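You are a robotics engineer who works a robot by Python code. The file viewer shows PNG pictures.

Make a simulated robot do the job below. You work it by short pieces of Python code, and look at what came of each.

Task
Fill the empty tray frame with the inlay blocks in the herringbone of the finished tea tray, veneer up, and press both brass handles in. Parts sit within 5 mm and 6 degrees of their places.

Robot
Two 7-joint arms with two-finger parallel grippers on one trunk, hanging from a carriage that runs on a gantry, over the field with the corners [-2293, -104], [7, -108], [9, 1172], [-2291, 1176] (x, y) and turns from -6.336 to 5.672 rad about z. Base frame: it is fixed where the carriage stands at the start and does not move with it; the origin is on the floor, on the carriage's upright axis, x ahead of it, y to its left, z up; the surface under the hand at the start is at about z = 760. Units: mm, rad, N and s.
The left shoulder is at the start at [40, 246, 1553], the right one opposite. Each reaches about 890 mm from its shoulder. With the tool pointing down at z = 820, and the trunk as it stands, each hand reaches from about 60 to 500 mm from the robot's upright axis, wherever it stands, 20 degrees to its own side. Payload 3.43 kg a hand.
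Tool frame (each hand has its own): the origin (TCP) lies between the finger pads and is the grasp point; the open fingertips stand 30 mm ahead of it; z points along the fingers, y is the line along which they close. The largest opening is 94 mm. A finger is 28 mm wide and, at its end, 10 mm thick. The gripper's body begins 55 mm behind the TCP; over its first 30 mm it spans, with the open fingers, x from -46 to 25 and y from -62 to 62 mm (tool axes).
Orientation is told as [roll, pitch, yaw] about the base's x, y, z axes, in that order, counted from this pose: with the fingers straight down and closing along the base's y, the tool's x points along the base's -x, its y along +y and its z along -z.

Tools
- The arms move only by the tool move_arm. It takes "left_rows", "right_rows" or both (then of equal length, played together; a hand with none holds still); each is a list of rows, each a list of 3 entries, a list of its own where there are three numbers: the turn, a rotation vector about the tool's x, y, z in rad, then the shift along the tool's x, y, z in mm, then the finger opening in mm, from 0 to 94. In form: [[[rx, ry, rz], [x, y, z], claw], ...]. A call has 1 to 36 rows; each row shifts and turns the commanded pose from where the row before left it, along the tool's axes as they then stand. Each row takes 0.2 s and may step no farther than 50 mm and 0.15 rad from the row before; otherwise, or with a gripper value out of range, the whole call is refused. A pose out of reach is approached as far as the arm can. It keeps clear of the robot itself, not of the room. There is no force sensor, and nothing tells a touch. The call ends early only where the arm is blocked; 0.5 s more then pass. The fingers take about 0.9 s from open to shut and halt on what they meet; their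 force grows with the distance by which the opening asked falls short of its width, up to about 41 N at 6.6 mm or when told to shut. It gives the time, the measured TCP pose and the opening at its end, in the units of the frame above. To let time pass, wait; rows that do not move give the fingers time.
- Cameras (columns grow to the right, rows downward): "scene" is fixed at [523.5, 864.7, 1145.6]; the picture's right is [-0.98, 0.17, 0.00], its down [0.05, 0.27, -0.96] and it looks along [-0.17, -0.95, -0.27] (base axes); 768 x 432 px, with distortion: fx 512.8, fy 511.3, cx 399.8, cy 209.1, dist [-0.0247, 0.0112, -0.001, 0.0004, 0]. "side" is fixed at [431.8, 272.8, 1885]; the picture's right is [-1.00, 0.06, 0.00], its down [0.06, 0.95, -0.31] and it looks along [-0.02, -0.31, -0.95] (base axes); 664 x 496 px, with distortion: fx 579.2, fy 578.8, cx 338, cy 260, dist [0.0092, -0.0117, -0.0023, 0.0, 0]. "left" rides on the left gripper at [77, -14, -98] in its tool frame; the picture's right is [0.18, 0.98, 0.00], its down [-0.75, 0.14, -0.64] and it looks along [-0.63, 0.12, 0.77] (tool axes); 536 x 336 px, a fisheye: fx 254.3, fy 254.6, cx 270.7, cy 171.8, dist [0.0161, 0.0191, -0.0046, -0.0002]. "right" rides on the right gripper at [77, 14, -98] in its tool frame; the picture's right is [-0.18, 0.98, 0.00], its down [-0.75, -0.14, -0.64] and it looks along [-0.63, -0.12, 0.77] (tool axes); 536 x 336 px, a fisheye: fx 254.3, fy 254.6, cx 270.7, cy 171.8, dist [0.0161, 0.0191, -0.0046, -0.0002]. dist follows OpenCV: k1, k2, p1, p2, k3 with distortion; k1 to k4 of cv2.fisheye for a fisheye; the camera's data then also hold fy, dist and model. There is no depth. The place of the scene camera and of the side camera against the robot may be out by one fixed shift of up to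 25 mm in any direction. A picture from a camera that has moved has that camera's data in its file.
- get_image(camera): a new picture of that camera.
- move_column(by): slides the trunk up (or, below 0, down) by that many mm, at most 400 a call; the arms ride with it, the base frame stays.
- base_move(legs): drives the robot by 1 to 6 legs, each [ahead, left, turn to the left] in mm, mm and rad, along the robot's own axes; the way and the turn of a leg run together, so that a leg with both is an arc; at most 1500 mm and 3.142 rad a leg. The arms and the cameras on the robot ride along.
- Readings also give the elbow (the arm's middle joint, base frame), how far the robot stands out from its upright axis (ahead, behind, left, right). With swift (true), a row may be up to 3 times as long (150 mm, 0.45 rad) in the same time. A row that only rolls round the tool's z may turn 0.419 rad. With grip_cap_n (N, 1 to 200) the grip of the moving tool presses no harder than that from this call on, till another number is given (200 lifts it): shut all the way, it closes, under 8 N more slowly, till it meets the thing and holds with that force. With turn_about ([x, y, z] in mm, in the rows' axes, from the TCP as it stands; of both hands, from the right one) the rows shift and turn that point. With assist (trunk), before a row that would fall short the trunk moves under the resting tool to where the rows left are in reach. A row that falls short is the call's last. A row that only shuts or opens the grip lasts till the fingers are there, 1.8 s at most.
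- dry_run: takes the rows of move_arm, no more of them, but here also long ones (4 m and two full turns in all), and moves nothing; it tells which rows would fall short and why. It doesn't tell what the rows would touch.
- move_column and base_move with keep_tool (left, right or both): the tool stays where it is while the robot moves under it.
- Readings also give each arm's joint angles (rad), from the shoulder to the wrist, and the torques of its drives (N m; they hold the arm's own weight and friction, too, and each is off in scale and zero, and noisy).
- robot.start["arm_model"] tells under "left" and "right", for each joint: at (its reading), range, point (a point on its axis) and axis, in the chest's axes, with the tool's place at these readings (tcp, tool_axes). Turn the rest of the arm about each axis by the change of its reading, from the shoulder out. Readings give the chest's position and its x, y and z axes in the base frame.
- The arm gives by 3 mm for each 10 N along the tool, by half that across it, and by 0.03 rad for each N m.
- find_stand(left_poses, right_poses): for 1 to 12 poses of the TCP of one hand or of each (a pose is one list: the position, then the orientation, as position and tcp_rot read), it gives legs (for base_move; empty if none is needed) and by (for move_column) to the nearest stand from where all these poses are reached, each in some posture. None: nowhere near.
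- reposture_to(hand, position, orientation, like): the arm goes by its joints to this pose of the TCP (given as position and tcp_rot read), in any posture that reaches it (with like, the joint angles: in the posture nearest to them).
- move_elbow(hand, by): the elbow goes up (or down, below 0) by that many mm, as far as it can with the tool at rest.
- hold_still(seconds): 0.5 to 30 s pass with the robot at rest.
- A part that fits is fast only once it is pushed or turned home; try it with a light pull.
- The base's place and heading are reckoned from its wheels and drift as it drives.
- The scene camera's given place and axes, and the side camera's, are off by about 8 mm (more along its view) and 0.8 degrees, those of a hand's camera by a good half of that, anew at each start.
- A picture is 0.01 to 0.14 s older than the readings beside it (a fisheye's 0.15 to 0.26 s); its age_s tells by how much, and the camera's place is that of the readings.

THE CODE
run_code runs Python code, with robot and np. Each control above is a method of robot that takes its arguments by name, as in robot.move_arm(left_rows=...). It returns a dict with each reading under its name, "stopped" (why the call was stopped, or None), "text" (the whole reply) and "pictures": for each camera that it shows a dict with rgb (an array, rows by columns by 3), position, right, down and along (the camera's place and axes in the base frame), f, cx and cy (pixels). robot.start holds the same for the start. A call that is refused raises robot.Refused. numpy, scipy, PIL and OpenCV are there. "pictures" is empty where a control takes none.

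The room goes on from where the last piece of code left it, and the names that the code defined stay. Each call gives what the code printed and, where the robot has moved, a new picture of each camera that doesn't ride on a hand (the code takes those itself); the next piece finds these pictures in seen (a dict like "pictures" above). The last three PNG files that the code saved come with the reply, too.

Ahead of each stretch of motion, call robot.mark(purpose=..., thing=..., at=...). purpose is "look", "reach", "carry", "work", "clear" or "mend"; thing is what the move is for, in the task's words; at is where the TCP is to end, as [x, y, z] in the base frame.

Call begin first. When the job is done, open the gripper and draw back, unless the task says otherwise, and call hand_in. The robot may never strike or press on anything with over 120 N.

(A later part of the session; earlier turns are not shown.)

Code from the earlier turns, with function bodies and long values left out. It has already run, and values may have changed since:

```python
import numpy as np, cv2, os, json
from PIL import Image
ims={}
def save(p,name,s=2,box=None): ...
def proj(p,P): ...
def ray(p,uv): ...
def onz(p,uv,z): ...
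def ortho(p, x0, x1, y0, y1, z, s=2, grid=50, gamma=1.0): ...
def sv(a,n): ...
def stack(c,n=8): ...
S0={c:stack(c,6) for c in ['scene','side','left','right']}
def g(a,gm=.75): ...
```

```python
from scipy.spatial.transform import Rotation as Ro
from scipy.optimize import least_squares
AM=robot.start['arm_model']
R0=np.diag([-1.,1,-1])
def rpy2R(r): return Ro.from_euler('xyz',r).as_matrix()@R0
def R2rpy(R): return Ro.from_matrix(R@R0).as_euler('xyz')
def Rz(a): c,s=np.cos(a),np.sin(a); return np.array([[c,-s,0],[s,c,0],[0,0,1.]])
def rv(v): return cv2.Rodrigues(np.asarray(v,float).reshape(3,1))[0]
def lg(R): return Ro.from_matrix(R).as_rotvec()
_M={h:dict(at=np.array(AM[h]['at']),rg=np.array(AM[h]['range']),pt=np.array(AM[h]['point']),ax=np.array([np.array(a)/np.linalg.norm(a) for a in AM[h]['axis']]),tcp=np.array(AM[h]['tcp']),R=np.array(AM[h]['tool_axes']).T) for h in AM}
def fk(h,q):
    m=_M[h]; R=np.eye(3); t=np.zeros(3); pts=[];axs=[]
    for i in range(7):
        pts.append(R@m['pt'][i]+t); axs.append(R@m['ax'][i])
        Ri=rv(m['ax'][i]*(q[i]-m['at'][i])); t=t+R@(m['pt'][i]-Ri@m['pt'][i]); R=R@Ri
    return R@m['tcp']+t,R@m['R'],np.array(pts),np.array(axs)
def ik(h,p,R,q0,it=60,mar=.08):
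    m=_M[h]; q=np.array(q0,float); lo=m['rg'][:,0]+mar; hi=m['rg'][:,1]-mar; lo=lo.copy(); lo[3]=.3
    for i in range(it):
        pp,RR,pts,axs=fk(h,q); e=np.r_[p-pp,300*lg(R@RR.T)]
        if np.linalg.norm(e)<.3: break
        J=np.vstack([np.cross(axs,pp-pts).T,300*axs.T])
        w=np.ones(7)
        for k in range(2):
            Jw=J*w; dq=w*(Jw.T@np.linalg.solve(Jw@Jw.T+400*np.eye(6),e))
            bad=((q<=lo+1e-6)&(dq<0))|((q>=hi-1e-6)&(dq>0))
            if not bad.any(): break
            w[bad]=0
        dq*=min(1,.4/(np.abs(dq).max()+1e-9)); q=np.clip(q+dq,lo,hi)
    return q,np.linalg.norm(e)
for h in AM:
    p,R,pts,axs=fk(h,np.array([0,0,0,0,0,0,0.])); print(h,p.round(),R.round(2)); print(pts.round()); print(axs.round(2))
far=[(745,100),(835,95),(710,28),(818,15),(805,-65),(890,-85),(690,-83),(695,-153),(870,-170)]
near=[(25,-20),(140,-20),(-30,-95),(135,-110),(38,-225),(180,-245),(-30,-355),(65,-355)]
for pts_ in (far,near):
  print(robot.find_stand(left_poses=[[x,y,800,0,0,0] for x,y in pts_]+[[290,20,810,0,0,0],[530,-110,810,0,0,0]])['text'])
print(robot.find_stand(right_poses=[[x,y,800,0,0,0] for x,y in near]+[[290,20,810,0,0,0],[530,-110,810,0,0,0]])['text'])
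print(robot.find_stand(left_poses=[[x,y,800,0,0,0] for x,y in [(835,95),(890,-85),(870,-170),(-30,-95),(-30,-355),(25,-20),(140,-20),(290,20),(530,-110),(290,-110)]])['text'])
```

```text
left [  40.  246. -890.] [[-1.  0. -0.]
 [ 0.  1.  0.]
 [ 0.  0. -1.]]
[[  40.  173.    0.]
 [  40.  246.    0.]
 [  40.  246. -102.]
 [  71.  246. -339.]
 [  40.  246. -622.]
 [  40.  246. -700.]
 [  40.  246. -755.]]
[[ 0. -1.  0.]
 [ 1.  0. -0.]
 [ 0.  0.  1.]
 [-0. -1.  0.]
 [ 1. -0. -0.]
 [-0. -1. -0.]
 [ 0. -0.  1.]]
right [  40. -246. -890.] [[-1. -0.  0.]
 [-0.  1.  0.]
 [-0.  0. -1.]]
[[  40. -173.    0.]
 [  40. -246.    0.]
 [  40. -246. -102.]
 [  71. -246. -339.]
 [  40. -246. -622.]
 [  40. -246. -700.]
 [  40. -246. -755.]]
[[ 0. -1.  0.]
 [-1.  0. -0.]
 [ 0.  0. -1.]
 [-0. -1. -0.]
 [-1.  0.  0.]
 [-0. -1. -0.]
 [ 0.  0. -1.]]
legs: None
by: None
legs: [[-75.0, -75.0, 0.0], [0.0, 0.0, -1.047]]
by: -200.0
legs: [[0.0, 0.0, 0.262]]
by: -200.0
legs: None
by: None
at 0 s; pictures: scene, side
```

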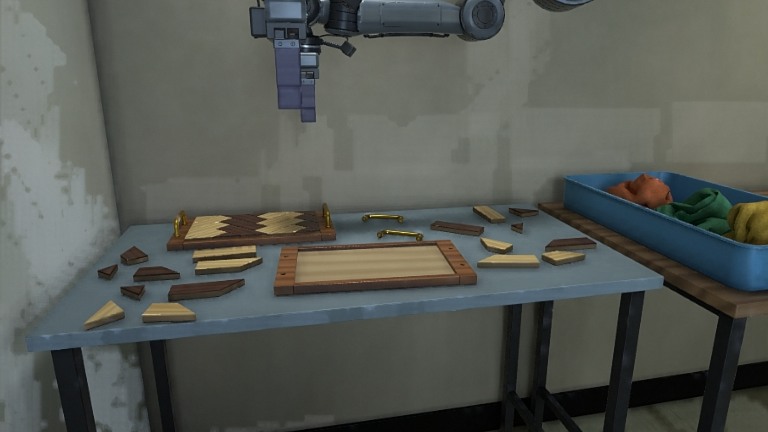

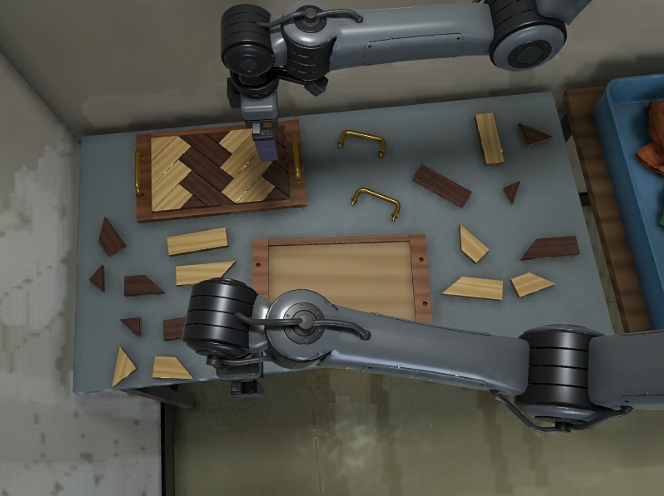

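```python
def fs(**k):
    return robot.find_stand(**k)['text'].replace('\n',' ')
for x,y in far: print((x,y),fs(left_poses=[[x,y,795,0,0,0]]),'|',fs(right_poses=[[x,y,795,0,0,0]]))
def tochest(p,R,st):
    Rc=Rz(st[2]); return Rc.T@(np.asarray(p,float)-np.array([st[0],st[1],st[3]])),Rc.T@R
rng=np.random.default_rng(0)
seeds=[np.array([.4,0,0,1.4,0,-1.7,0]),np.array([.8,.8,-.8,1.,0,-1.5,0]),np.array([.3,1.2,1.2,.6,0,-1.5,0]),np.array([1.2,1.2,-1.,.6,0,-1.5,0]),np.array([-.3,.3,0,2.,0,-1.5,0])]
def reach(h,p,R,st):
    pc,Rc=tochest(p,R,st); best=None
    for s in seeds:
        q=s.copy()
        _,RR,_,_=fk(h,q)
        q,e=ik(h,pc,Rc,q,40)
        if best is None or e<best[1]: best=(q,e)
        if e<1: break
    return best
import time;t0=time.time()
for hd in (-.7,-1.0,-1.3,-1.57):
  for y in (-100,0,100):
    for z in (1300,1200,1100):
        st=(5,y,hd,z)
        print(st,[int(reach('left',(x,yy,800),Rz(0)@R0,st)[1]) for x,yy in [(835,95),(890,-85),(870,-170),(290,20),(290,-110),(400,-40),(530,-110)]])
print(time.time()-t0)
```

```text
(745, 100) legs: [[0.0, 0.0, -1.047]] by: -400.0 | legs: [[0.0, 0.0, 1.047]] by: -500.0
(835, 95) legs: [[0.0, 0.0, -1.047]] by: -500.0 | legs: [[0.0, 0.0, 1.571]] by: -500.0
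(710, 28) legs: [[0.0, -75.0, 0.0], [0.0, 0.0, -0.524]] by: -500.0 | legs: [[0.0, 0.0, 1.047]] by: -300.0
(818, 15) legs: [[0.0, 0.0, -1.047]] by: -500.0 | legs: [[0.0, 0.0, 1.047]] by: -500.0
(805, -65) legs: [[0.0, 0.0, -1.571]] by: -500.0 | legs: [[0.0, 0.0, 1.047]] by: -500.0
(890, -85) legs: [[0.0, 0.0, -1.571]] by: -500.0 | legs: [[0.0, 0.0, 1.047]] by: -500.0
(690, -83) legs: [[0.0, 0.0, -1.047]] by: -300.0 | legs: [[0.0, 0.0, 0.524]] by: -500.0
(695, -153) legs: [[0.0, 0.0, -1.047]] by: -400.0 | legs: [[0.0, 0.0, 0.524]] by: -400.0
(870, -170) legs: [[0.0, -75.0, 0.0], [0.0, 0.0, -1.571]] by: -500.0 | legs: [[0.0, 0.0, 1.047]] by: -500.0
(5, -100, -0.7, 1300) [9, 71, 74, 0, 0, 0, 0]
(5, -100, -0.7, 1200) [0, 36, 39, 63, 10, 7, 21]
(5, -100, -0.7, 1100) [0, 15, 18, 143, 100, 89, 88]
(5, 0, -0.7, 1300) [11, 92, 106, 0, 0, 0, 0]
(5, 0, -0.7, 1200) [0, 59, 72, 25, 17, 17, 15]
(5, 0, -0.7, 1100) [0, 40, 52, 111, 80, 81, 82]
(5, 100, -0.7, 1300) [25, 127, 147, 0, 0, 0, 0]
(5, 100, -0.7, 1200) [0, 94, 115, 13, 20, 21, 0]
(5, 100, -0.7, 1100) [0, 72, 94, 82, 87, 88, 64]
(5, -100, -1.0, 1300) [0, 25, 22, 0, 0, 0, 0]
(5, -100, -1.0, 1200) [0, 0, 0, 73, 50, 21, 20]
(5, -100, -1.0, 1100) [7, 0, 0, 164, 134, 112, 86]
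(5, 0, -1.0, 1300) [0, 45, 53, 0, 0, 0, 0]
(5, 0, -1.0, 1200) [0, 10, 17, 65, 4, 4, 21]
(5, 0, -1.0, 1100) [12, 0, 0, 146, 93, 93, 87]
(5, 100, -1.0, 1300) [0, 73, 91, 0, 0, 0, 0]
(5, 100, -1.0, 1200) [0, 40, 57, 14, 20, 17, 16]
(5, 100, -1.0, 1100) [6, 18, 37, 104, 85, 82, 82]
(5, -100, -1.3, 1300) [0, 6, 0, 67, 0, 10, 0]
(5, -100, -1.3, 1200) [0, 0, 0, 83, 76, 33, 16]
(5, -100, -1.3, 1100) [9, 0, 0, 150, 168, 121, 80]
(5, 0, -1.3, 1300) [0, 13, 14, 20, 0, 0, 0]
(5, 0, -1.3, 1200) [0, 0, 0, 78, 39, 27, 19]
(5, 0, -1.3, 1100) [22, 0, 0, 172, 124, 116, 84]
(5, 100, -1.3, 1300) [0, 37, 48, 0, 0, 0, 0]
(5, 100, -1.3, 1200) [0, 1, 12, 58, 9, 5, 21]
(5, 100, -1.3, 1100) [24, 0, 0, 138, 86, 91, 87]
(5, -100, -1.57, 1300) [0, 9, 0, 0, 19, 22, 0]
(5, -100, -1.57, 1200) [0, 0, 0, 25, 83, 23, 16]
(5, -100, -1.57, 1100) [0, 0, 0, 86, 173, 108, 80]
(5, 0, -1.57, 1300) [0, 8, 2, 34, 0, 13, 0]
(5, 0, -1.57, 1200) [0, 0, 0, 89, 69, 35, 17]
(5, 0, -1.57, 1100) [14, 0, 0, 168, 153, 121, 80]
(5, 100, -1.57, 1300) [0, 20, 24, 0, 0, 0, 0]
(5, 100, -1.57, 1200) [0, 0, 0, 75, 21, 17, 21]
(5, 100, -1.57, 1100) [23, 0, 0, 167, 110, 108, 87]
25.285273551940918
at 0 s; pictures: scene, side
```

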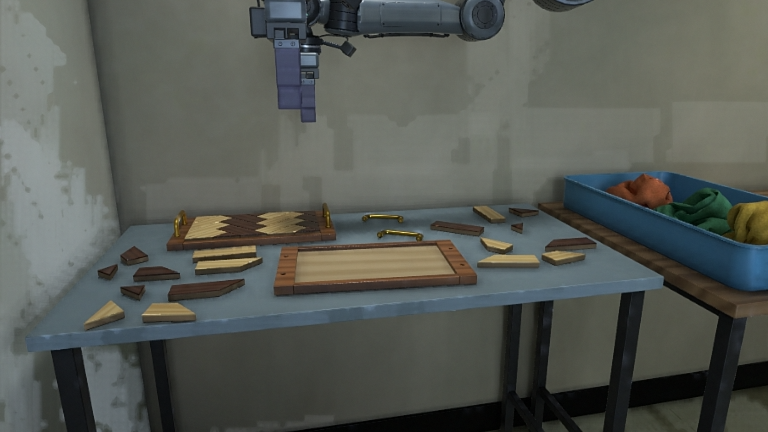

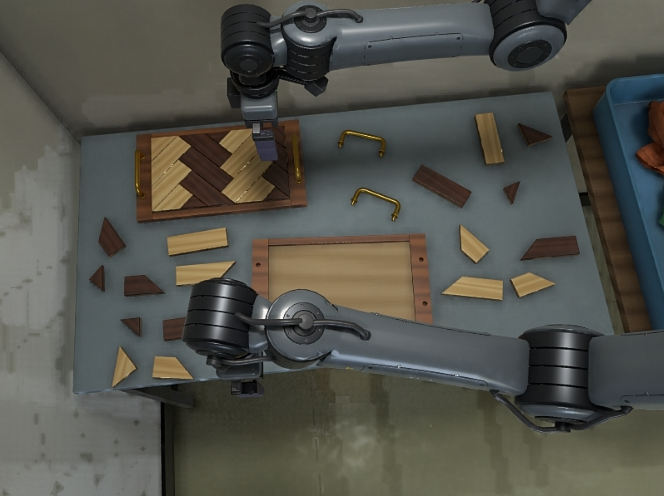

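```python
save(g(S0['scene']['rgb']),'a.png',2.2)
save(g(S0['side']['rgb']),'b.png',2.5)
print(onz(S0['side'],[(175,410),(176,490)],0))
print(onz(S0['left'],[(640/2.5,232/2.5),(900/2.5,262/2.5),(1150/2.5,308/2.5)],0))
print(onz(S0['scene'],[(560,411),(700,391),(440,428)],0))
print(onz(S0['side'],[(80,137),(552,92),(74,392)],765))
print(onz(S0['scene'],[(131,225),(28,338),(663,277)],765))
```

```text
[[938.04517249 117.75156682   0.        ]
 [928.48178151 354.50035462   0.        ]]
[[ 960.88307339  145.03705061    0.        ]
 [ 910.96940094  693.3488365     0.        ]
 [ 838.79141502 1415.64483536    0.        ]]
[[-274.51207165 -509.87193869    0.        ]
 [-829.09790091 -521.50754118    0.        ]
 [ 151.6230251  -499.39587977    0.        ]]
[[ 955.18460559 -413.34291989  765.        ]
 [ -94.22326617 -464.94150529  765.        ]
 [ 924.13289391  136.11250514  765.        ]]
[[ 969.48532492 -427.56515497  765.        ]
 [ 940.93714221  127.50073365  765.        ]
 [-109.24413431   85.50562452  765.        ]]
at 0 s; pictures: a.png, b.png
```

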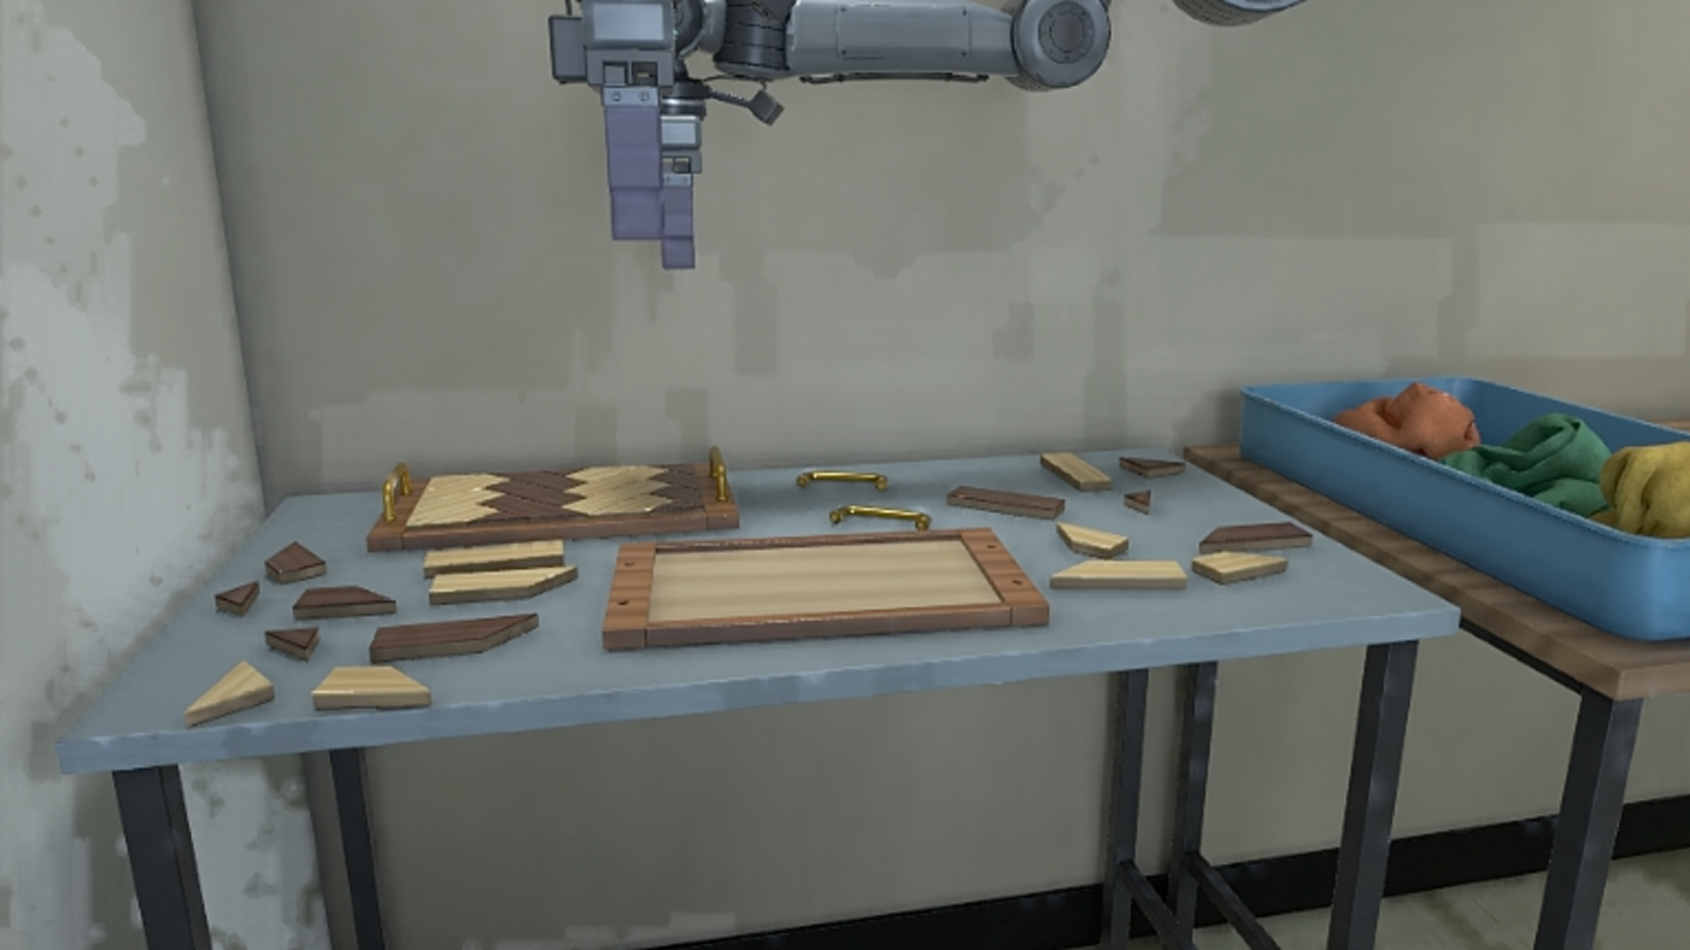

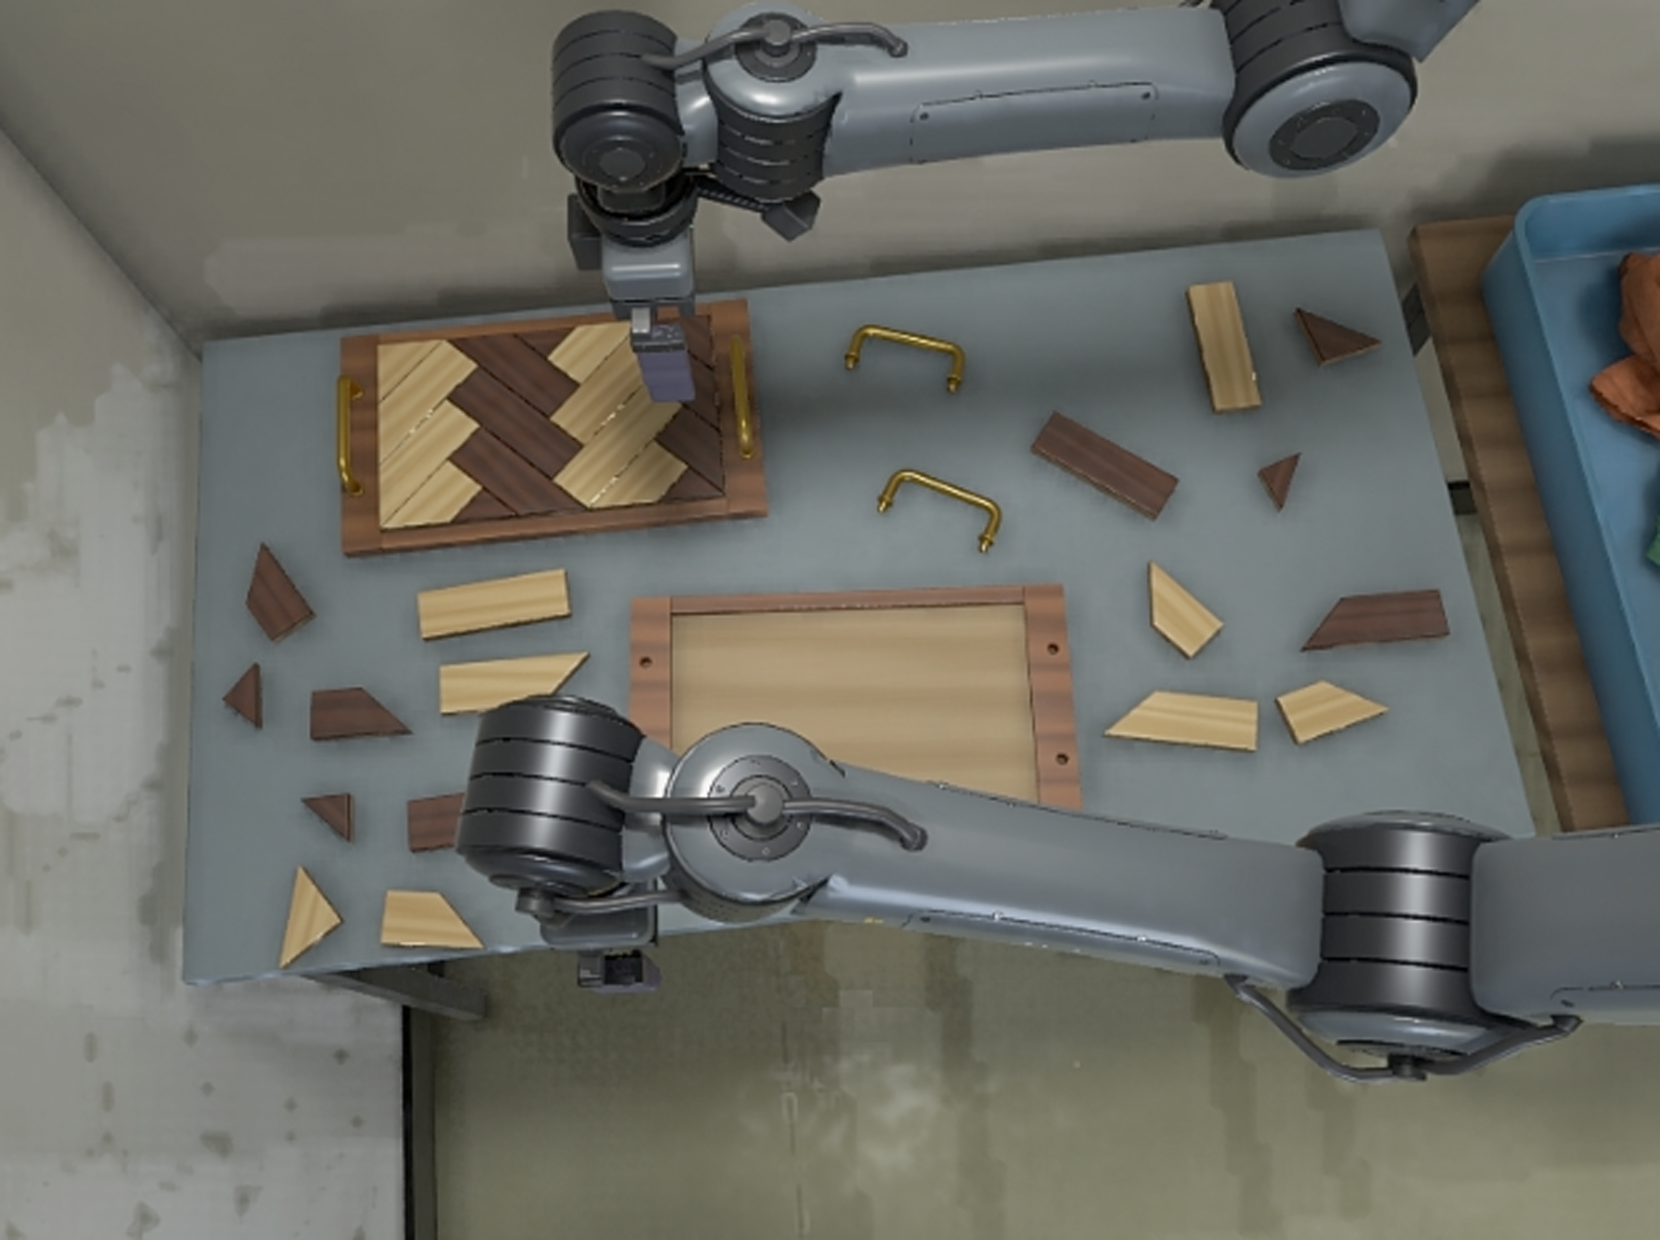

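```python
def o2px(p,pt,x0,y1,s,z=772): return proj(p,[x0+pt[0]/s,y1-pt[1]/s,z])
obs=[]
def add(c,name,uv): obs.append((c,name,np.array(uv,float)))
Rr=lambda pt:o2px(S0['right'],pt,400,170,2); Ll=lambda pt:o2px(S0['left'],pt,400,170,2); Sd=lambda pt:o2px(S0['side'],pt,-120,170,1.6)
Sa=lambda pt:(70+pt[0]/6-.5,190+pt[1]/6-.5); Sb=lambda pt:(265+pt[0]/5-.5,190+pt[1]/5-.5)
for n,pt in dict(hA=(347,292),hB=(344,476),p55=(503,805),p53=(510,925),p51=(518,1045),p15=(272,820),p13=(280,938),p11=(285,1055),p75=(627,800),p73=(635,918),p71=(640,1037),r1=(468,577),r2=(710,546),r3=(719,620),r4=(475,653),t1=(1023,457)).items(): add('right',n,Rr(pt))
for n,pt in dict(hA=(351,336),hB=(349,524),p55=(510,873),p53=(517,993),p51=(525,1113),p15=(274,882),p13=(283,1003),p11=(290,1124),p75=(633,863),p73=(641,984),p71=(648,1103),r1=(473,612),r2=(717,585),r3=(728,665),r4=(484,697),T1=(1044,50),s1=(599,73),s2=(758,88)).items(): add('left',n,Ll(pt))
for n,pt in dict(hB=(1107,424),hC=(583,263),hD=(579,411),p55=(1227,690),p53=(1231,783),p51=(1236,877),p15=(1046,699),p75=(1322,686),p73=(1327,778),p71=(1332,870),r1=(1205,496),r2=(1395,474),r3=(1404,537),r4=(1212,560),T1=(1671,48),t1=(1648,406),s1=(1310,71),s2=(1435,84),u1=(527,293),u2=(339,260)).items(): add('side',n,Sd(pt))
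add('side','T2',(1380/2.5-.5,229/2.5-.5)); add('scene','T2',(1172/2.2-.5,448/2.2-.5))
add('side','T3',(203/2.5-.5,342/2.5-.5)); add('scene','T3',(288/2.2-.5,496/2.2-.5)); add('right','T3',(599/2.5-.5,589/2.5-.5)); add('left','T3',(148/2.5-.5,447/2.5-.5)); add('scene','T1',(58/2.2-.5,742/2.2-.5))
for n,pt in dict(hA=(1277,502),hB=(1295,397),p55=(1112,243),p53=(1118,199),p51=(1124,159),p15=(1413,225),p13=(1408,183),p11=(1402,145),p75=(941,254),p73=(955,204),p71=(969,163),r2=(737,407),r3=(745,366),r4=(1113,333),r1=(1118,371),s1=(755,744),s2=(431,748),t1=(168,490)).items(): add('scene',n,Sa(pt))
for n,pt in dict(hD=(930,292),hC=(987,373),u1=(1062,362),u2=(1372,365)).items(): add('scene',n,Sb(pt))
def adj(p,d):
    q=dict(p); R=np.array([p['right'],p['down'],p['along']]).T
    U,_,Vt=np.linalg.svd(R); R=U@Vt
    q['position']=p['position']+d[:3]; R=rv(d[3:6])@R
    q['right'],q['down'],q['along']=R.T; return q
names=sorted(set(o[1] for o in obs)); cams=['scene','side','left','right']
grp={n:{'h':0,'p':1,'T':3}.get(n[0],2) for n in names}
x0=np.r_[np.zeros(24),[780,785,775,763],np.concatenate([onz(S0[[o for o in obs if o[1]==n][0][0]],[o for o in obs if o[1]==n][0][2],775)[0,:2] for n in names]),np.zeros(3)]
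def res(x):
    C={c:adj(S0[c],x[6*i:6*i+6]) for i,c in enumerate(cams)}
    r=[]
    for c,n,uv in obs:
        k=names.index(n); r+=list((proj(C[c],[x[28+2*k],x[29+2*k],x[24+grp[n]]])-uv)/.6)
    for i,c in enumerate(cams):
        r+=list((x[6*i:6*i+3]-(x[-3:] if i<2 else 0))/(6 if i<2 else 3))+list(x[6*i+3:6*i+6]/(.01 if i<2 else .006))
    r+=list(x[-3:]/12)
    return np.array(r)
s=least_squares(res,x0,loss='soft_l1'); x=s.x
print(np.abs(s.fun).mean(), x[:24].reshape(4,6).round(3), x[24:28].round(1),x[-3:])
print(np.sqrt(np.diag(np.linalg.inv(s.jac.T@s.jac)))[24:28])
PT={n:np.r_[x[28+2*k:30+2*k],x[24+grp[n]]] for k,n in enumerate(names)}
for n in names: print(n,PT[n].round(1))
d=lambda a,b:round(np.linalg.norm(PT[a]-PT[b]),1)
print(d('hA','hB'),d('hC','hD'),d('hA','hC'),d('p55','p51')/4,d('p15','p75')/6,d('p11','p71')/6,d('r1','r2'),d('r3','r4'),d('r1','r4'),d('r2','r3'))
DC={c:x[6*i:6*i+6].copy() for i,c in enumerate(cams)}
C0={c:adj(S0[c],DC[c]) for c in cams}
print(onz(C0['side'],[(175,410),(176,490)],0),onz(C0['left'],[(640/2.5,232/2.5),(900/2.5,262/2.5)],0))
```

```text
0.3939841715263835 [[-1.1580e+01  1.5270e+00 -1.2436e+01 -9.0000e-03  6.0000e-03  1.0000e-03]
 [-3.1140e+00  9.7220e+00 -1.2124e+01 -0.0000e+00 -1.0000e-03  3.0000e-03]
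 [ 7.4000e-02  1.8030e+00 -9.7900e-01  9.0000e-03  4.0000e-03 -3.0000e-03]
 [ 2.6800e-01 -2.2830e+00  1.6460e+00  1.0000e-03  1.0000e-03 -2.0000e-03]] [788.9 794.5 784.  771.2] [ -6.11048245   4.66407496 -11.23823184]
[4.47583913 4.5638536  4.51739503 4.7242913 ]
T1 [917.3 150.5 771.2]
T2 [ -85.8 -446.8  771.2]
T3 [ 946.4 -394.7  771.2]
hA [569.1  12.8 788.9]
hB [567.5 -76.  788.9]
hC [248.2  21.1 788.9]
hD [245.6 -68.8 788.9]
p11 [ 536.7 -351.8  794.5]
p13 [ 534.1 -296.4  794.5]
p15 [ 530.6 -240.6  794.5]
p51 [ 646.1 -347.4  794.5]
p53 [ 642.8 -290.9  794.5]
p55 [ 639.8 -234.5  794.5]
p71 [ 704.1 -343.5  794.5]
p73 [ 701.4 -287.7  794.5]
p75 [ 698.1 -231.7  794.5]
r1 [ 628.2 -122.2  784. ]
r2 [ 745.2 -108.1  784. ]
r3 [ 750.1 -145.7  784. ]
r4 [ 632.6 -160.7  784. ]
s1 [690.9 138.7 784. ]
s2 [768.  130.9 784. ]
t1 [899.2 -65.2 784. ]
u1 [213.1   1.7 784. ]
u2 [ 98.1  21.9 784. ]
88.8 89.9 321.0 28.25 27.96666666666667 27.933333333333334 117.8 118.5 38.7 37.9
[[934.47376371 129.07129568   0.        ]
 [924.22615841 364.34361509   0.        ]] [[955.63943662 156.65521904   0.        ]
 [909.37897131 706.51652023   0.        ]]
at 0 s; pictures: none, as the robot has not moved
```

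```python
U=40/np.sqrt(2)
SL=dict(D1=[(0,6),(1,5),(2,6)],D2=[(0,6),(0,4),(1,3),(2,4)],D3=[(0,4),(0,2),(1,1),(2,2)],D4=[(0,2),(0,0),(2,0)],
L1=[(4,6),(2,6),(1,5),(2,4)],L2=[(1,3),(2,2),(5,5),(4,6)],L3=[(1,1),(2,0),(5,3),(4,4)],L4=[(2,0),(4,0),(5,1),(4,2)],
D5=[(6,0),(5,1),(4,0)],D6=[(8,0),(5,3),(4,2),(6,0)],D7=[(4,4),(7,1),(8,2),(5,5)],D8=[(4,6),(7,3),(8,4),(6,6)],D9=[(6,6),(7,5),(8,6)],
L5=[(10,6),(8,6),(7,5),(8,4)],L6=[(10,6),(7,3),(8,2),(10,4)],L7=[(10,4),(7,1),(8,0),(10,2)],L8=[(8,0),(10,0),(10,2)])
SP={k:(np.array(v,float)-[5,3])*U for k,v in SL.items()}
def area(P): return .5*np.sum(P[:,0]*np.roll(P[:,1],-1)-np.roll(P[:,0],-1)*P[:,1])
print({k:round(area(v)) for k,v in SP.items()},sum(area(v) for v in SP.values()),60*U*U)
def R2(a): return Rz(a)[:2,:2]
def rigid(A,B):
    a,b=A.mean(0),B.mean(0); H=(A-a).T@(B-b); th=np.arctan2(H[0,1]-H[1,0],H[0,0]+H[1,1]); t=b-R2(th)@a
    return th,t,np.abs(A@R2(th).T+t-B).max()
# corners clicked in the first side ortho (CCW in the base frame)
CL=dict(L8=[(1552,62),(1483,115),(1538,185)],L7=[(1180,443),(1372,435),(1369,371),(1238,377)],L6=[(527,293),(339,260),(327,322),(458,347)],
L5=[(1310,71),(1366,142),(1430,148),(1435,84)],D9=[(1478,210),(1480,272),(1541,270)],D8=[(1215,272),(1408,259),(1404,194),(1275,203)],
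D7=[(387,638),(542,752),(580,698),(427,583)],D6=[(260,388),(64,397),(66,462),(197,457)],D5=[(257,586),(217,669),(277,643)],
L4=[(160,304),(238,347),(301,327),(283,264)],L3=[(258,742),(270,940),(334,935),(324,738)],L2=[(1205,496),(1212,560),(1404,537),(1395,474)],
L1=[(440,524),(447,433),(406,386),(356,432)],D4=[(79,830),(187,892),(168,800)],D3=[(1405,347),(1470,412),(1535,410),(1533,345)],
D2=[(1612,621),(1626,537),(1589,482),(1537,514)],D1=[(1596,363),(1607,453),(1648,406)])
ZT=770.; TH=12.
BP={}
for k,v in CL.items():
    B=onz(C0['side'],[Sd(p) for p in v],ZT+TH)[:,:2]
    if area(B)<0: B=B[::-1]
    best=min((rigid(SP[k],np.roll(B,i,0)) for i in range(len(B))),key=lambda r:r[2])
    BP[k]=np.r_[best[1],best[0]]; print(k,(SP[k].mean(0)@R2(best[0]).T+best[1]).round(),round(np.degrees(best[0])),round(best[2],1))
hc=np.mean([PT[n][:2] for n in ('hA','hB','hC','hD')],0); dv=PT['hA']+PT['hB']-PT['hC']-PT['hD']
TRAY=np.r_[hc,np.arctan2(dv[1],dv[0])]; print(TRAY)
def tf(pose,P): return np.asarray(P)@R2(pose[2]).T+pose[:2]
o=ortho(C0['side'],-120,950,-460,170,ZT+TH,1.6,gamma=.8)
def opx(P,x0=-120,y1=170,s=1.6): return np.stack([(P[:,0]-x0)*s-.5,(y1-P[:,1])*s-.5],-1)
for k in BP:
    for pose in (BP[k],TRAY):
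        q=opx(tf(pose,SP[k])); cv2.polylines(o,[np.round(q*16).astype(np.int32)],True,(255,0,0),1,cv2.LINE_AA,4); cv2.putText(o,k,tuple((q.mean(0)+[-10,5]).astype(int)),0,.5,(255,255,255),1)
sv(o,'a.png')
```

```text
{'D1': 800, 'D2': 2400, 'D3': 2400, 'D4': 1600, 'L1': 2400, 'L2': 4800, 'L3': 4800, 'L4': 2400, 'D5': 800, 'D6': 4000, 'D7': 4800, 'D8': 4000, 'D9': 800, 'L5': 2400, 'L6': 4000, 'L7': 4000, 'L8': 1600} 47999.99999999999 47999.99999999999
L8 [824. 108.] -142 2.2
L7 [680. -67.] 138 1.7
L6 [143.  -7.] -55 2.4
L5 [738. 114.] 129 1.6
D9 [809.  29.] -43 1.7
D8 [702.  40.] 49 0.8
D7 [ 187. -228.] -171 1.4
D6 [-20. -81.] 48 0.3
D5 [  44. -207.] -114 1.5
L4 [ 40. -10.] -28 1.3
L3 [  73. -334.] -132 1.0
L2 [ 689. -135.] -38 1.5
L1 [143. -91.] -93 1.9
D4 [ -20. -335.] -165 2.1
D3 [800. -50.] 46 0.8
D2 [ 865. -148.] 170 2.2
D1 [881. -67.] 96 1.1
[ 4.07582632e+02 -2.77101883e+01 -2.42891474e-02]
at 0 s; pictures: a.png
```

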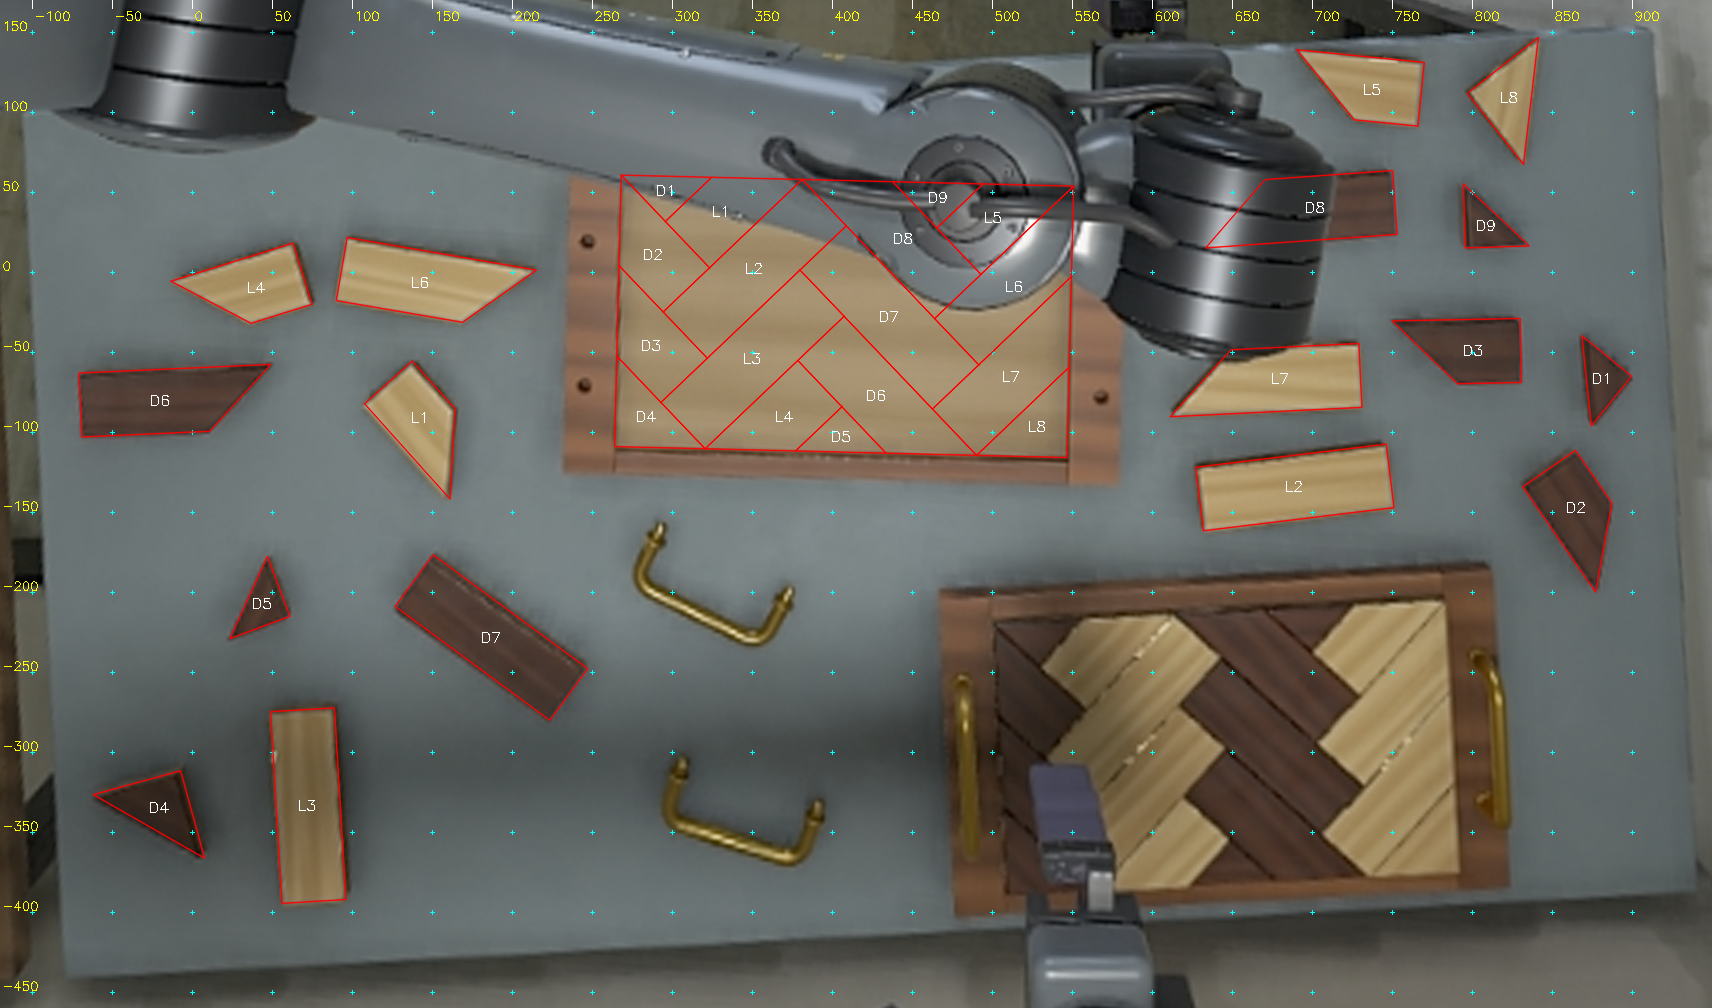

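```python
def gripframe(k):
    P=SP[k]; E=np.roll(P,-1,0)-P; L=np.linalg.norm(E,axis=1); i=int(np.argmax(L)); e=E[i]/L[i]; n=np.array([-e[1],e[0]])
    w=((P-P[i])@n).max(); s=(P-P[i])@e
    if len(P)==3: c=L[i]/2
    else:
        top=s[((P-P[i])@n)>w-1]; lo,hi=top.min(),top.max()
        c={40:(lo+hi)/2+(3 if lo<1 else -3),80:(lo+hi)/2+(10 if lo<1 else -10),120:60}[int(round(hi-lo))]
    return P[i]+e*c+n*w/2,np.arctan2(e[1],e[0]),w
GF={k:gripframe(k) for k in SP}
YP=dict(L8=(-97,45),L7=(3,-135),L6=(-10,45),L5=(-6,-135),D9=(-43,0),D8=(4,-45),D7=(-36,-45),D6=(3,-45),D5=(-114,0),L4=(17,45),L3=(-87,-135),L2=(7,45),L1=(-48,45),D4=(-210,-45),D3=(1,-45),D2=(125,-45),D1=(96,0))
def relpose(p,yaw,st):
    pc=Rz(st[2]).T@(np.array(p,float)-[st[0],st[1],st[3]])+[0,0,1553]
    return list(pc)+[0,0,float((yaw-st[2]+np.pi)%(2*np.pi)-np.pi)]
def okat(p,yaw,st):
    r=robot.find_stand(left_poses=[relpose(p,yaw,st)])
    return r['legs']==[] and r['by']==0
t0=time.time()
for st in [(6,40,-1.2,1340),(6,100,-1.3,1330),(6,0,-1.05,1340)]:
    bad=[]
    for k in YP:
        if not okat(np.r_[tf(BP[k],GF[k][0]),808],np.radians(YP[k][0]),st): bad.append('pick'+k)
        if not okat(np.r_[tf(TRAY,GF[k][0]),845],np.radians(YP[k][1]),st): bad.append('put'+k)
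    print(st,bad,time.time()-t0)
```

```text
(6, 40, -1.2, 1340) ['pickL8', 'pickL7', 'pickL5', 'pickD9', 'pickD8', 'pickL3', 'pickL2', 'pickD4', 'pickD3', 'pickD2', 'pickD1'] 12.995471954345703
(6, 100, -1.3, 1330) ['pickL8', 'pickL7', 'pickL5', 'pickD9', 'pickL3', 'pickL2', 'pickD4', 'pickD3', 'pickD2', 'pickD1'] 26.349374771118164
(6, 0, -1.05, 1340) ['pickL8', 'pickL7', 'pickL5', 'pickD9', 'pickD8', 'pickL2', 'pickD4', 'pickD3', 'pickD2', 'pickD1'] 39.80708575248718
at 0 s; pictures: scene, side
```

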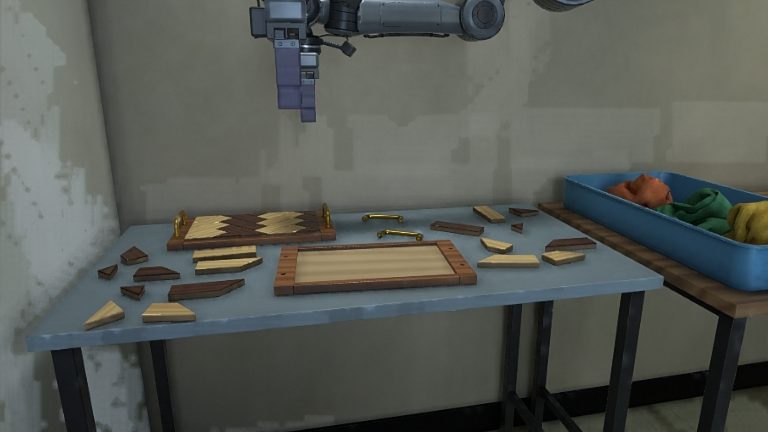

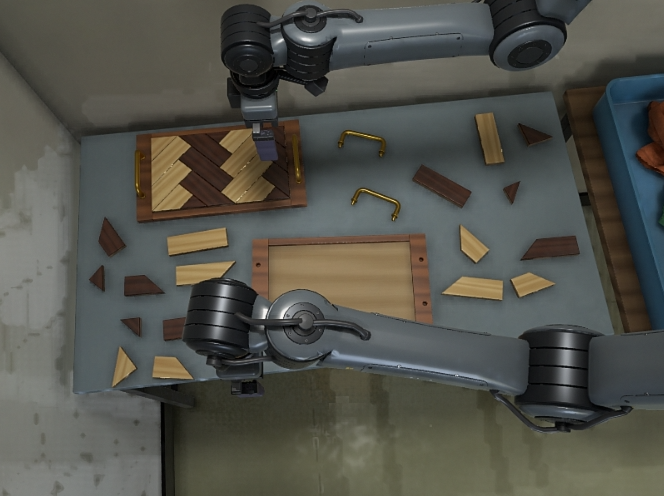

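```python
def rows_between(poses,claws=None):
    rows=[]
    for i in range(1,len(poses)):
        (p0,Ra),(p1,Rb)=poses[i-1],poses[i]
        rows.append([lg(Ra.T@Rb).tolist(),(Ra.T@(p1-p0)).tolist(),94. if claws is None else float(claws[i])])
    return rows
st=(6,40,-1.2,1340)
P0=(np.array(robot.start['left_position']),rpy2R(robot.start['left_tcp_rot']))
for k in ['L7','L8','D3','L3','D4','D1','D2']:
    rp=relpose(np.r_[tf(BP[k],GF[k][0]),808],np.radians(YP[k][0]),st)
    r=robot.dry_run(left_rows=rows_between([P0,(np.array(rp[:3]),rpy2R(rp[3:]))]))
    q,e=reach('left',np.r_[tf(BP[k],GF[k][0]),808],Rz(np.radians(YP[k][0]))@R0,st)
    print(k,np.round(rp,2),r['text'],'\n   mine',q.round(2),round(e,1))
print(r.keys())
```

```text
L7 [ 344.17  589.71 1021.      0.      0.      1.25] every row is in reach 
   mine [ 0.14  0.15  0.77  1.4   0.33 -1.61  0.14] 0.2
L8 [ 2.2931e+02  7.8097e+02  1.0210e+03  0.0000e+00  0.0000e+00 -4.9000e-01] left hand would fall short: row 1 (row 1: the arm would meet the robot's body; short by 596.0 mm and 0.419 rad; another posture of the arm reaches the last pose; with assist the robot looks for a place from which the rows are in reach) 
   mine [ 0.17  0.59  1.18  0.82 -0.39 -1.42 -1.36] 0.0
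D3 [ 373.8   714.56 1021.      0.      0.      1.22] every row is in reach 
   mine [ 0.43  0.48  0.85  0.79  0.23 -1.41  0.05] 0.2
L3 [ 3.7227e+02 -7.3240e+01  1.0210e+03  0.0000e+00  0.0000e+00 -3.2000e-01] every row is in reach 
   mine [ 0.15 -0.14 -0.76  1.41  0.03 -1.61  0.42] 0.1
D4 [ 335.69 -155.2  1021.      0.      0.     -2.47] left hand would fall short: row 1 (row 1: the arm would meet the robot's body; short by 147.0 mm and 0.977 rad; another posture of the arm reaches the last pose; with assist the robot looks for a place from which the rows are in reach) 
   mine [ 0.28 -0.27 -0.81  1.16 -0.75 -1.54 -0.87] 0.1
D1 [ 418.09  781.27 1021.      0.      0.      2.88] left hand would fall short: row 1 (row 1: the arm is stretched; short by 59.0 mm and 0.262 rad; the last pose is in reach with the trunk moved by -100.0 mm; with assist the robot looks for a place from which the rows are in reach) 
   mine [ 0.63  0.73  0.66  0.3  -0.2  -1.2   2.11] 37.4
D2 [ 479.34  731.32 1021.      0.      0.     -2.9 ] left hand would fall short: row 1 (row 1: the arm would meet the robot's body; short by 525.0 mm and 2.548 rad; the last pose is in reach with the trunk moved by -100.0 mm; with assist the robot looks for a place from which the rows are in reach) 
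   mine [ 0.7   0.66  0.54  0.3  -0.2  -1.2   2.74] 37.0
dict_keys(['stopped', 'text', 'left hand would fall short', 'pictures'])
at 0 s; pictures: scene, side
```

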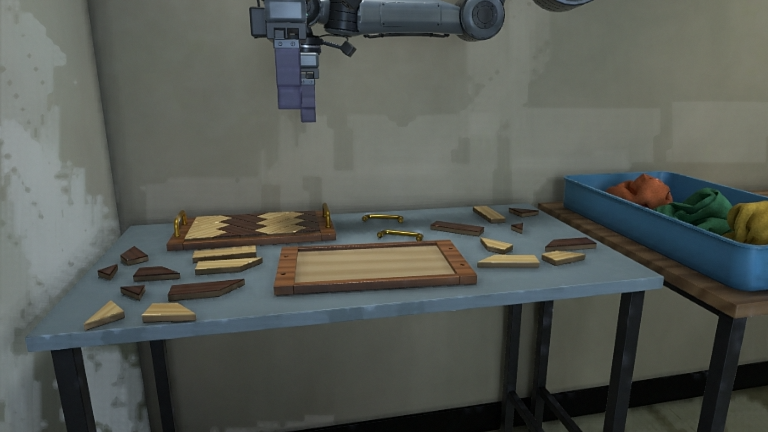

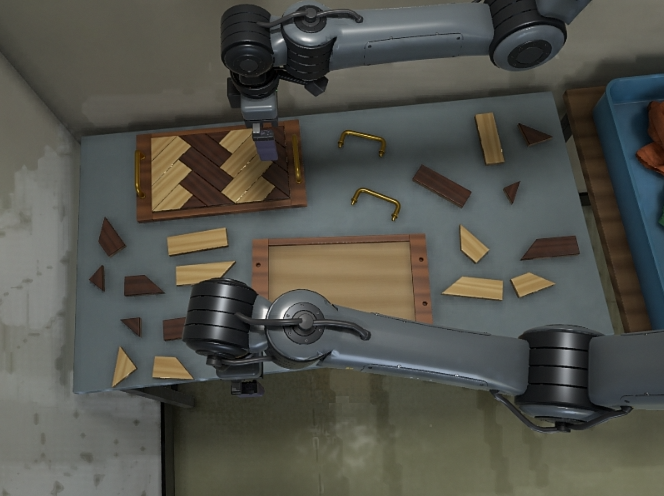

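```python
def relP(p,yaw,st):
    pc=Rz(st[2]).T@(np.array(p,float)-[st[0],st[1],st[3]])+[0,0,1553]
    return pc,yaw-st[2]
def wp_rows(W,claw=94.):
    # W: list of (pos,yaw) with unwrapped yaw; splits big turns
    out=[(W[0][0],Rz(W[0][1])@R0)]
    for a,b in zip(W[:-1],W[1:]):
        n=max(1,int(np.ceil(abs(b[1]-a[1])/1.0)))
        for i in range(1,n+1): out.append((a[0]+(b[0]-a[0])*i/n,Rz(a[1]+(b[1]-a[1])*i/n)@R0))
    return rows_between(out)
import re
def short(t):
    if 'every row' in t: return 'ok'
    m=re.search(r'\(row (\d+): ([^;]*); short by ([\d.]+)',t); return (m.group(1),m.group(2)[-22:],m.group(3)) if m else t
for st in [(6,40,-1.2,1330),(6,80,-1.05,1310),(6,130,-1.3,1310)]:
    print(st)
    for k in YP:
        W=[(P0[0],0.),relP([430,-60,860],np.radians(-45),st),relP(np.r_[tf(BP[k],GF[k][0]),808],np.radians(YP[k][0]),st),relP(np.r_[tf(TRAY,GF[k][0]),845],np.radians(YP[k][1]),st)]
        rows=wp_rows(W); r=robot.dry_run(left_rows=rows); s_=short(r['text'])
        if s_!='ok': print('  ',k,len(rows),s_)
```

```text
(6, 40, -1.2, 1330)
   L8 5 ('1', " meet the robot's body", '84.0')
   L7 5 ('1', " meet the robot's body", '84.0')
   L6 3 ('1', " meet the robot's body", '84.0')
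   L5 5 ('1', " meet the robot's body", '84.0')
   D9 3 ('1', " meet the robot's body", '84.0')
   D8 3 ('1', " meet the robot's body", '84.0')
   D7 3 ('1', " meet the robot's body", '84.0')
   D6 3 ('1', " meet the robot's body", '84.0')
   D5 5 ('1', " meet the robot's body", '84.0')
   L4 4 ('1', " meet the robot's body", '84.0')
   L3 3 ('1', " meet the robot's body", '84.0')
   L2 3 ('1', " meet the robot's body", '84.0')
   L1 4 ('1', " meet the robot's body", '84.0')
   D4 7 ('1', " meet the robot's body", '84.0')
   D3 3 ('1', " meet the robot's body", '84.0')
   D2 7 ('1', " meet the robot's body", '84.0')
   D1 6 ('1', " meet the robot's body", '84.0')
(6, 80, -1.05, 1310)
   L8 5 ('1', " meet the robot's body", '85.0')
   L7 5 ('1', " meet the robot's body", '85.0')
   L6 3 ('1', " meet the robot's body", '85.0')
   L5 5 ('1', " meet the robot's body", '85.0')
   D9 3 ('1', " meet the robot's body", '85.0')
   D8 3 ('1', " meet the robot's body", '85.0')
   D7 3 ('1', " meet the robot's body", '85.0')
   D6 3 ('1', " meet the robot's body", '85.0')
   D5 5 ('1', " meet the robot's body", '85.0')
   L4 4 ('1', " meet the robot's body", '85.0')
   L3 3 ('1', " meet the robot's body", '85.0')
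   L2 3 ('1', " meet the robot's body", '85.0')
   L1 4 ('1', " meet the robot's body", '85.0')
   D4 7 ('1', " meet the robot's body", '85.0')
   D3 3 ('1', " meet the robot's body", '85.0')
   D2 7 ('1', " meet the robot's body", '85.0')
   D1 6 ('1', " meet the robot's body", '85.0')
(6, 130, -1.3, 1310)
   L8 5 ('1', " meet the robot's body", '81.0')
   L7 5 ('1', " meet the robot's body", '81.0')
   L6 3 ('1', " meet the robot's body", '81.0')
   L5 5 ('1', " meet the robot's body", '81.0')
   D9 3 ('1', " meet the robot's body", '81.0')
   D8 3 ('1', " meet the robot's body", '81.0')
   D7 3 ('1', " meet the robot's body", '81.0')
   D6 3 ('1', " meet the robot's body", '81.0')
   D5 5 ('1', " meet the robot's body", '81.0')
   L4 4 ('1', " meet the robot's body", '81.0')
   L3 3 ('1', " meet the robot's body", '81.0')
   L2 3 ('1', " meet the robot's body", '81.0')
   L1 4 ('1', " meet the robot's body", '81.0')
   D4 7 ('1', " meet the robot's body", '81.0')
   D3 3 ('1', " meet the robot's body", '81.0')
   D2 7 ('1', " meet the robot's body", '81.0')
   D1 6 ('1', " meet the robot's body", '81.0')
at 0 s; pictures: scene, side
```

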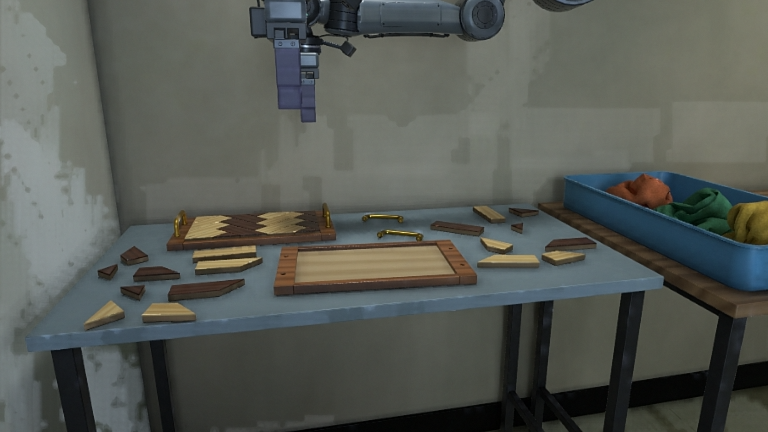

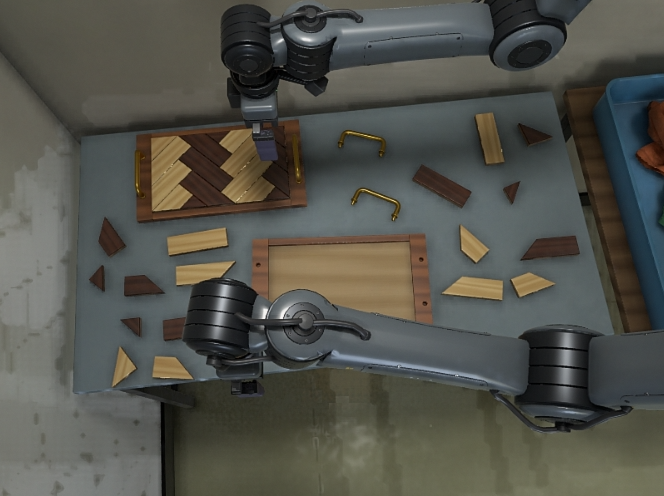

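```python
def fine(W,ds=45,da=.14):
    out=[(W[0][0],Rz(W[0][1])@R0)]
    for a,b in zip(W[:-1],W[1:]):
        n=max(1,int(np.ceil(abs(b[1]-a[1])/da)),int(np.ceil(np.linalg.norm(b[0]-a[0])/ds)))
        for i in range(1,n+1): out.append((a[0]+(b[0]-a[0])*i/n,Rz(a[1]+(b[1]-a[1])*i/n)@R0))
    return out
A=lambda *a:np.array(a,float)
for tgt in [(A(247,359,1083),.4),(A(229,781,1021),-.49),(A(247,359,1021),.4),(A(247,246,1083),0),(A(150,246,1083),0),(A(400,600,1083),0),(A(400,600,1083),.8),(A(247,359,1083),-.8),(A(247,359,1083),1.5),(A(100,0,1021),0),(A(200,0,1021),0)]:
    ps=fine([(P0[0],0.),tgt]); r=robot.dry_run(left_rows=rows_between(ps)); s_=short(r['text'])
    print(tgt,len(ps)-1,s_, ps[int(s_[0])][0].round() if s_!='ok' else '')
print(r)
```

```text
(array([ 247.,  359., 1083.]), 0.4) 9 ('7', " meet the robot's body", '20.0') [ 312.  311. 1088.]
(array([ 229.,  781., 1021.]), -0.49) 16 ('3', " meet the robot's body", '21.0') [ 483.  263. 1089.]
(array([ 247.,  359., 1021.]), 0.4) 9 ok 
(array([ 247.,  246., 1083.]), 0) 7 ok 
(array([ 150.,  246., 1083.]), 0) 10 ok 
(array([ 400.,  600., 1083.]), 0) 11 ('4', " meet the robot's body", '31.0') [ 490.  310. 1097.]
(array([ 400.,  600., 1083.]), 0.8) 11 ok 
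(array([ 247.,  359., 1083.]), -0.8) 9 ('2', " meet the robot's body", '19.0') [ 476.  192. 1100.]
(array([ 247.,  359., 1083.]), 1.5) 11 ok 
(array([ 100.,    0., 1021.]), 0) 11 ok 
(array([ 200.,    0., 1021.]), 0) 9 ok 
{'stopped': None, 'text': 'every row is in reach', 'every row is in reach': '', 'pictures': {}}
at 0 s; pictures: scene, side
```

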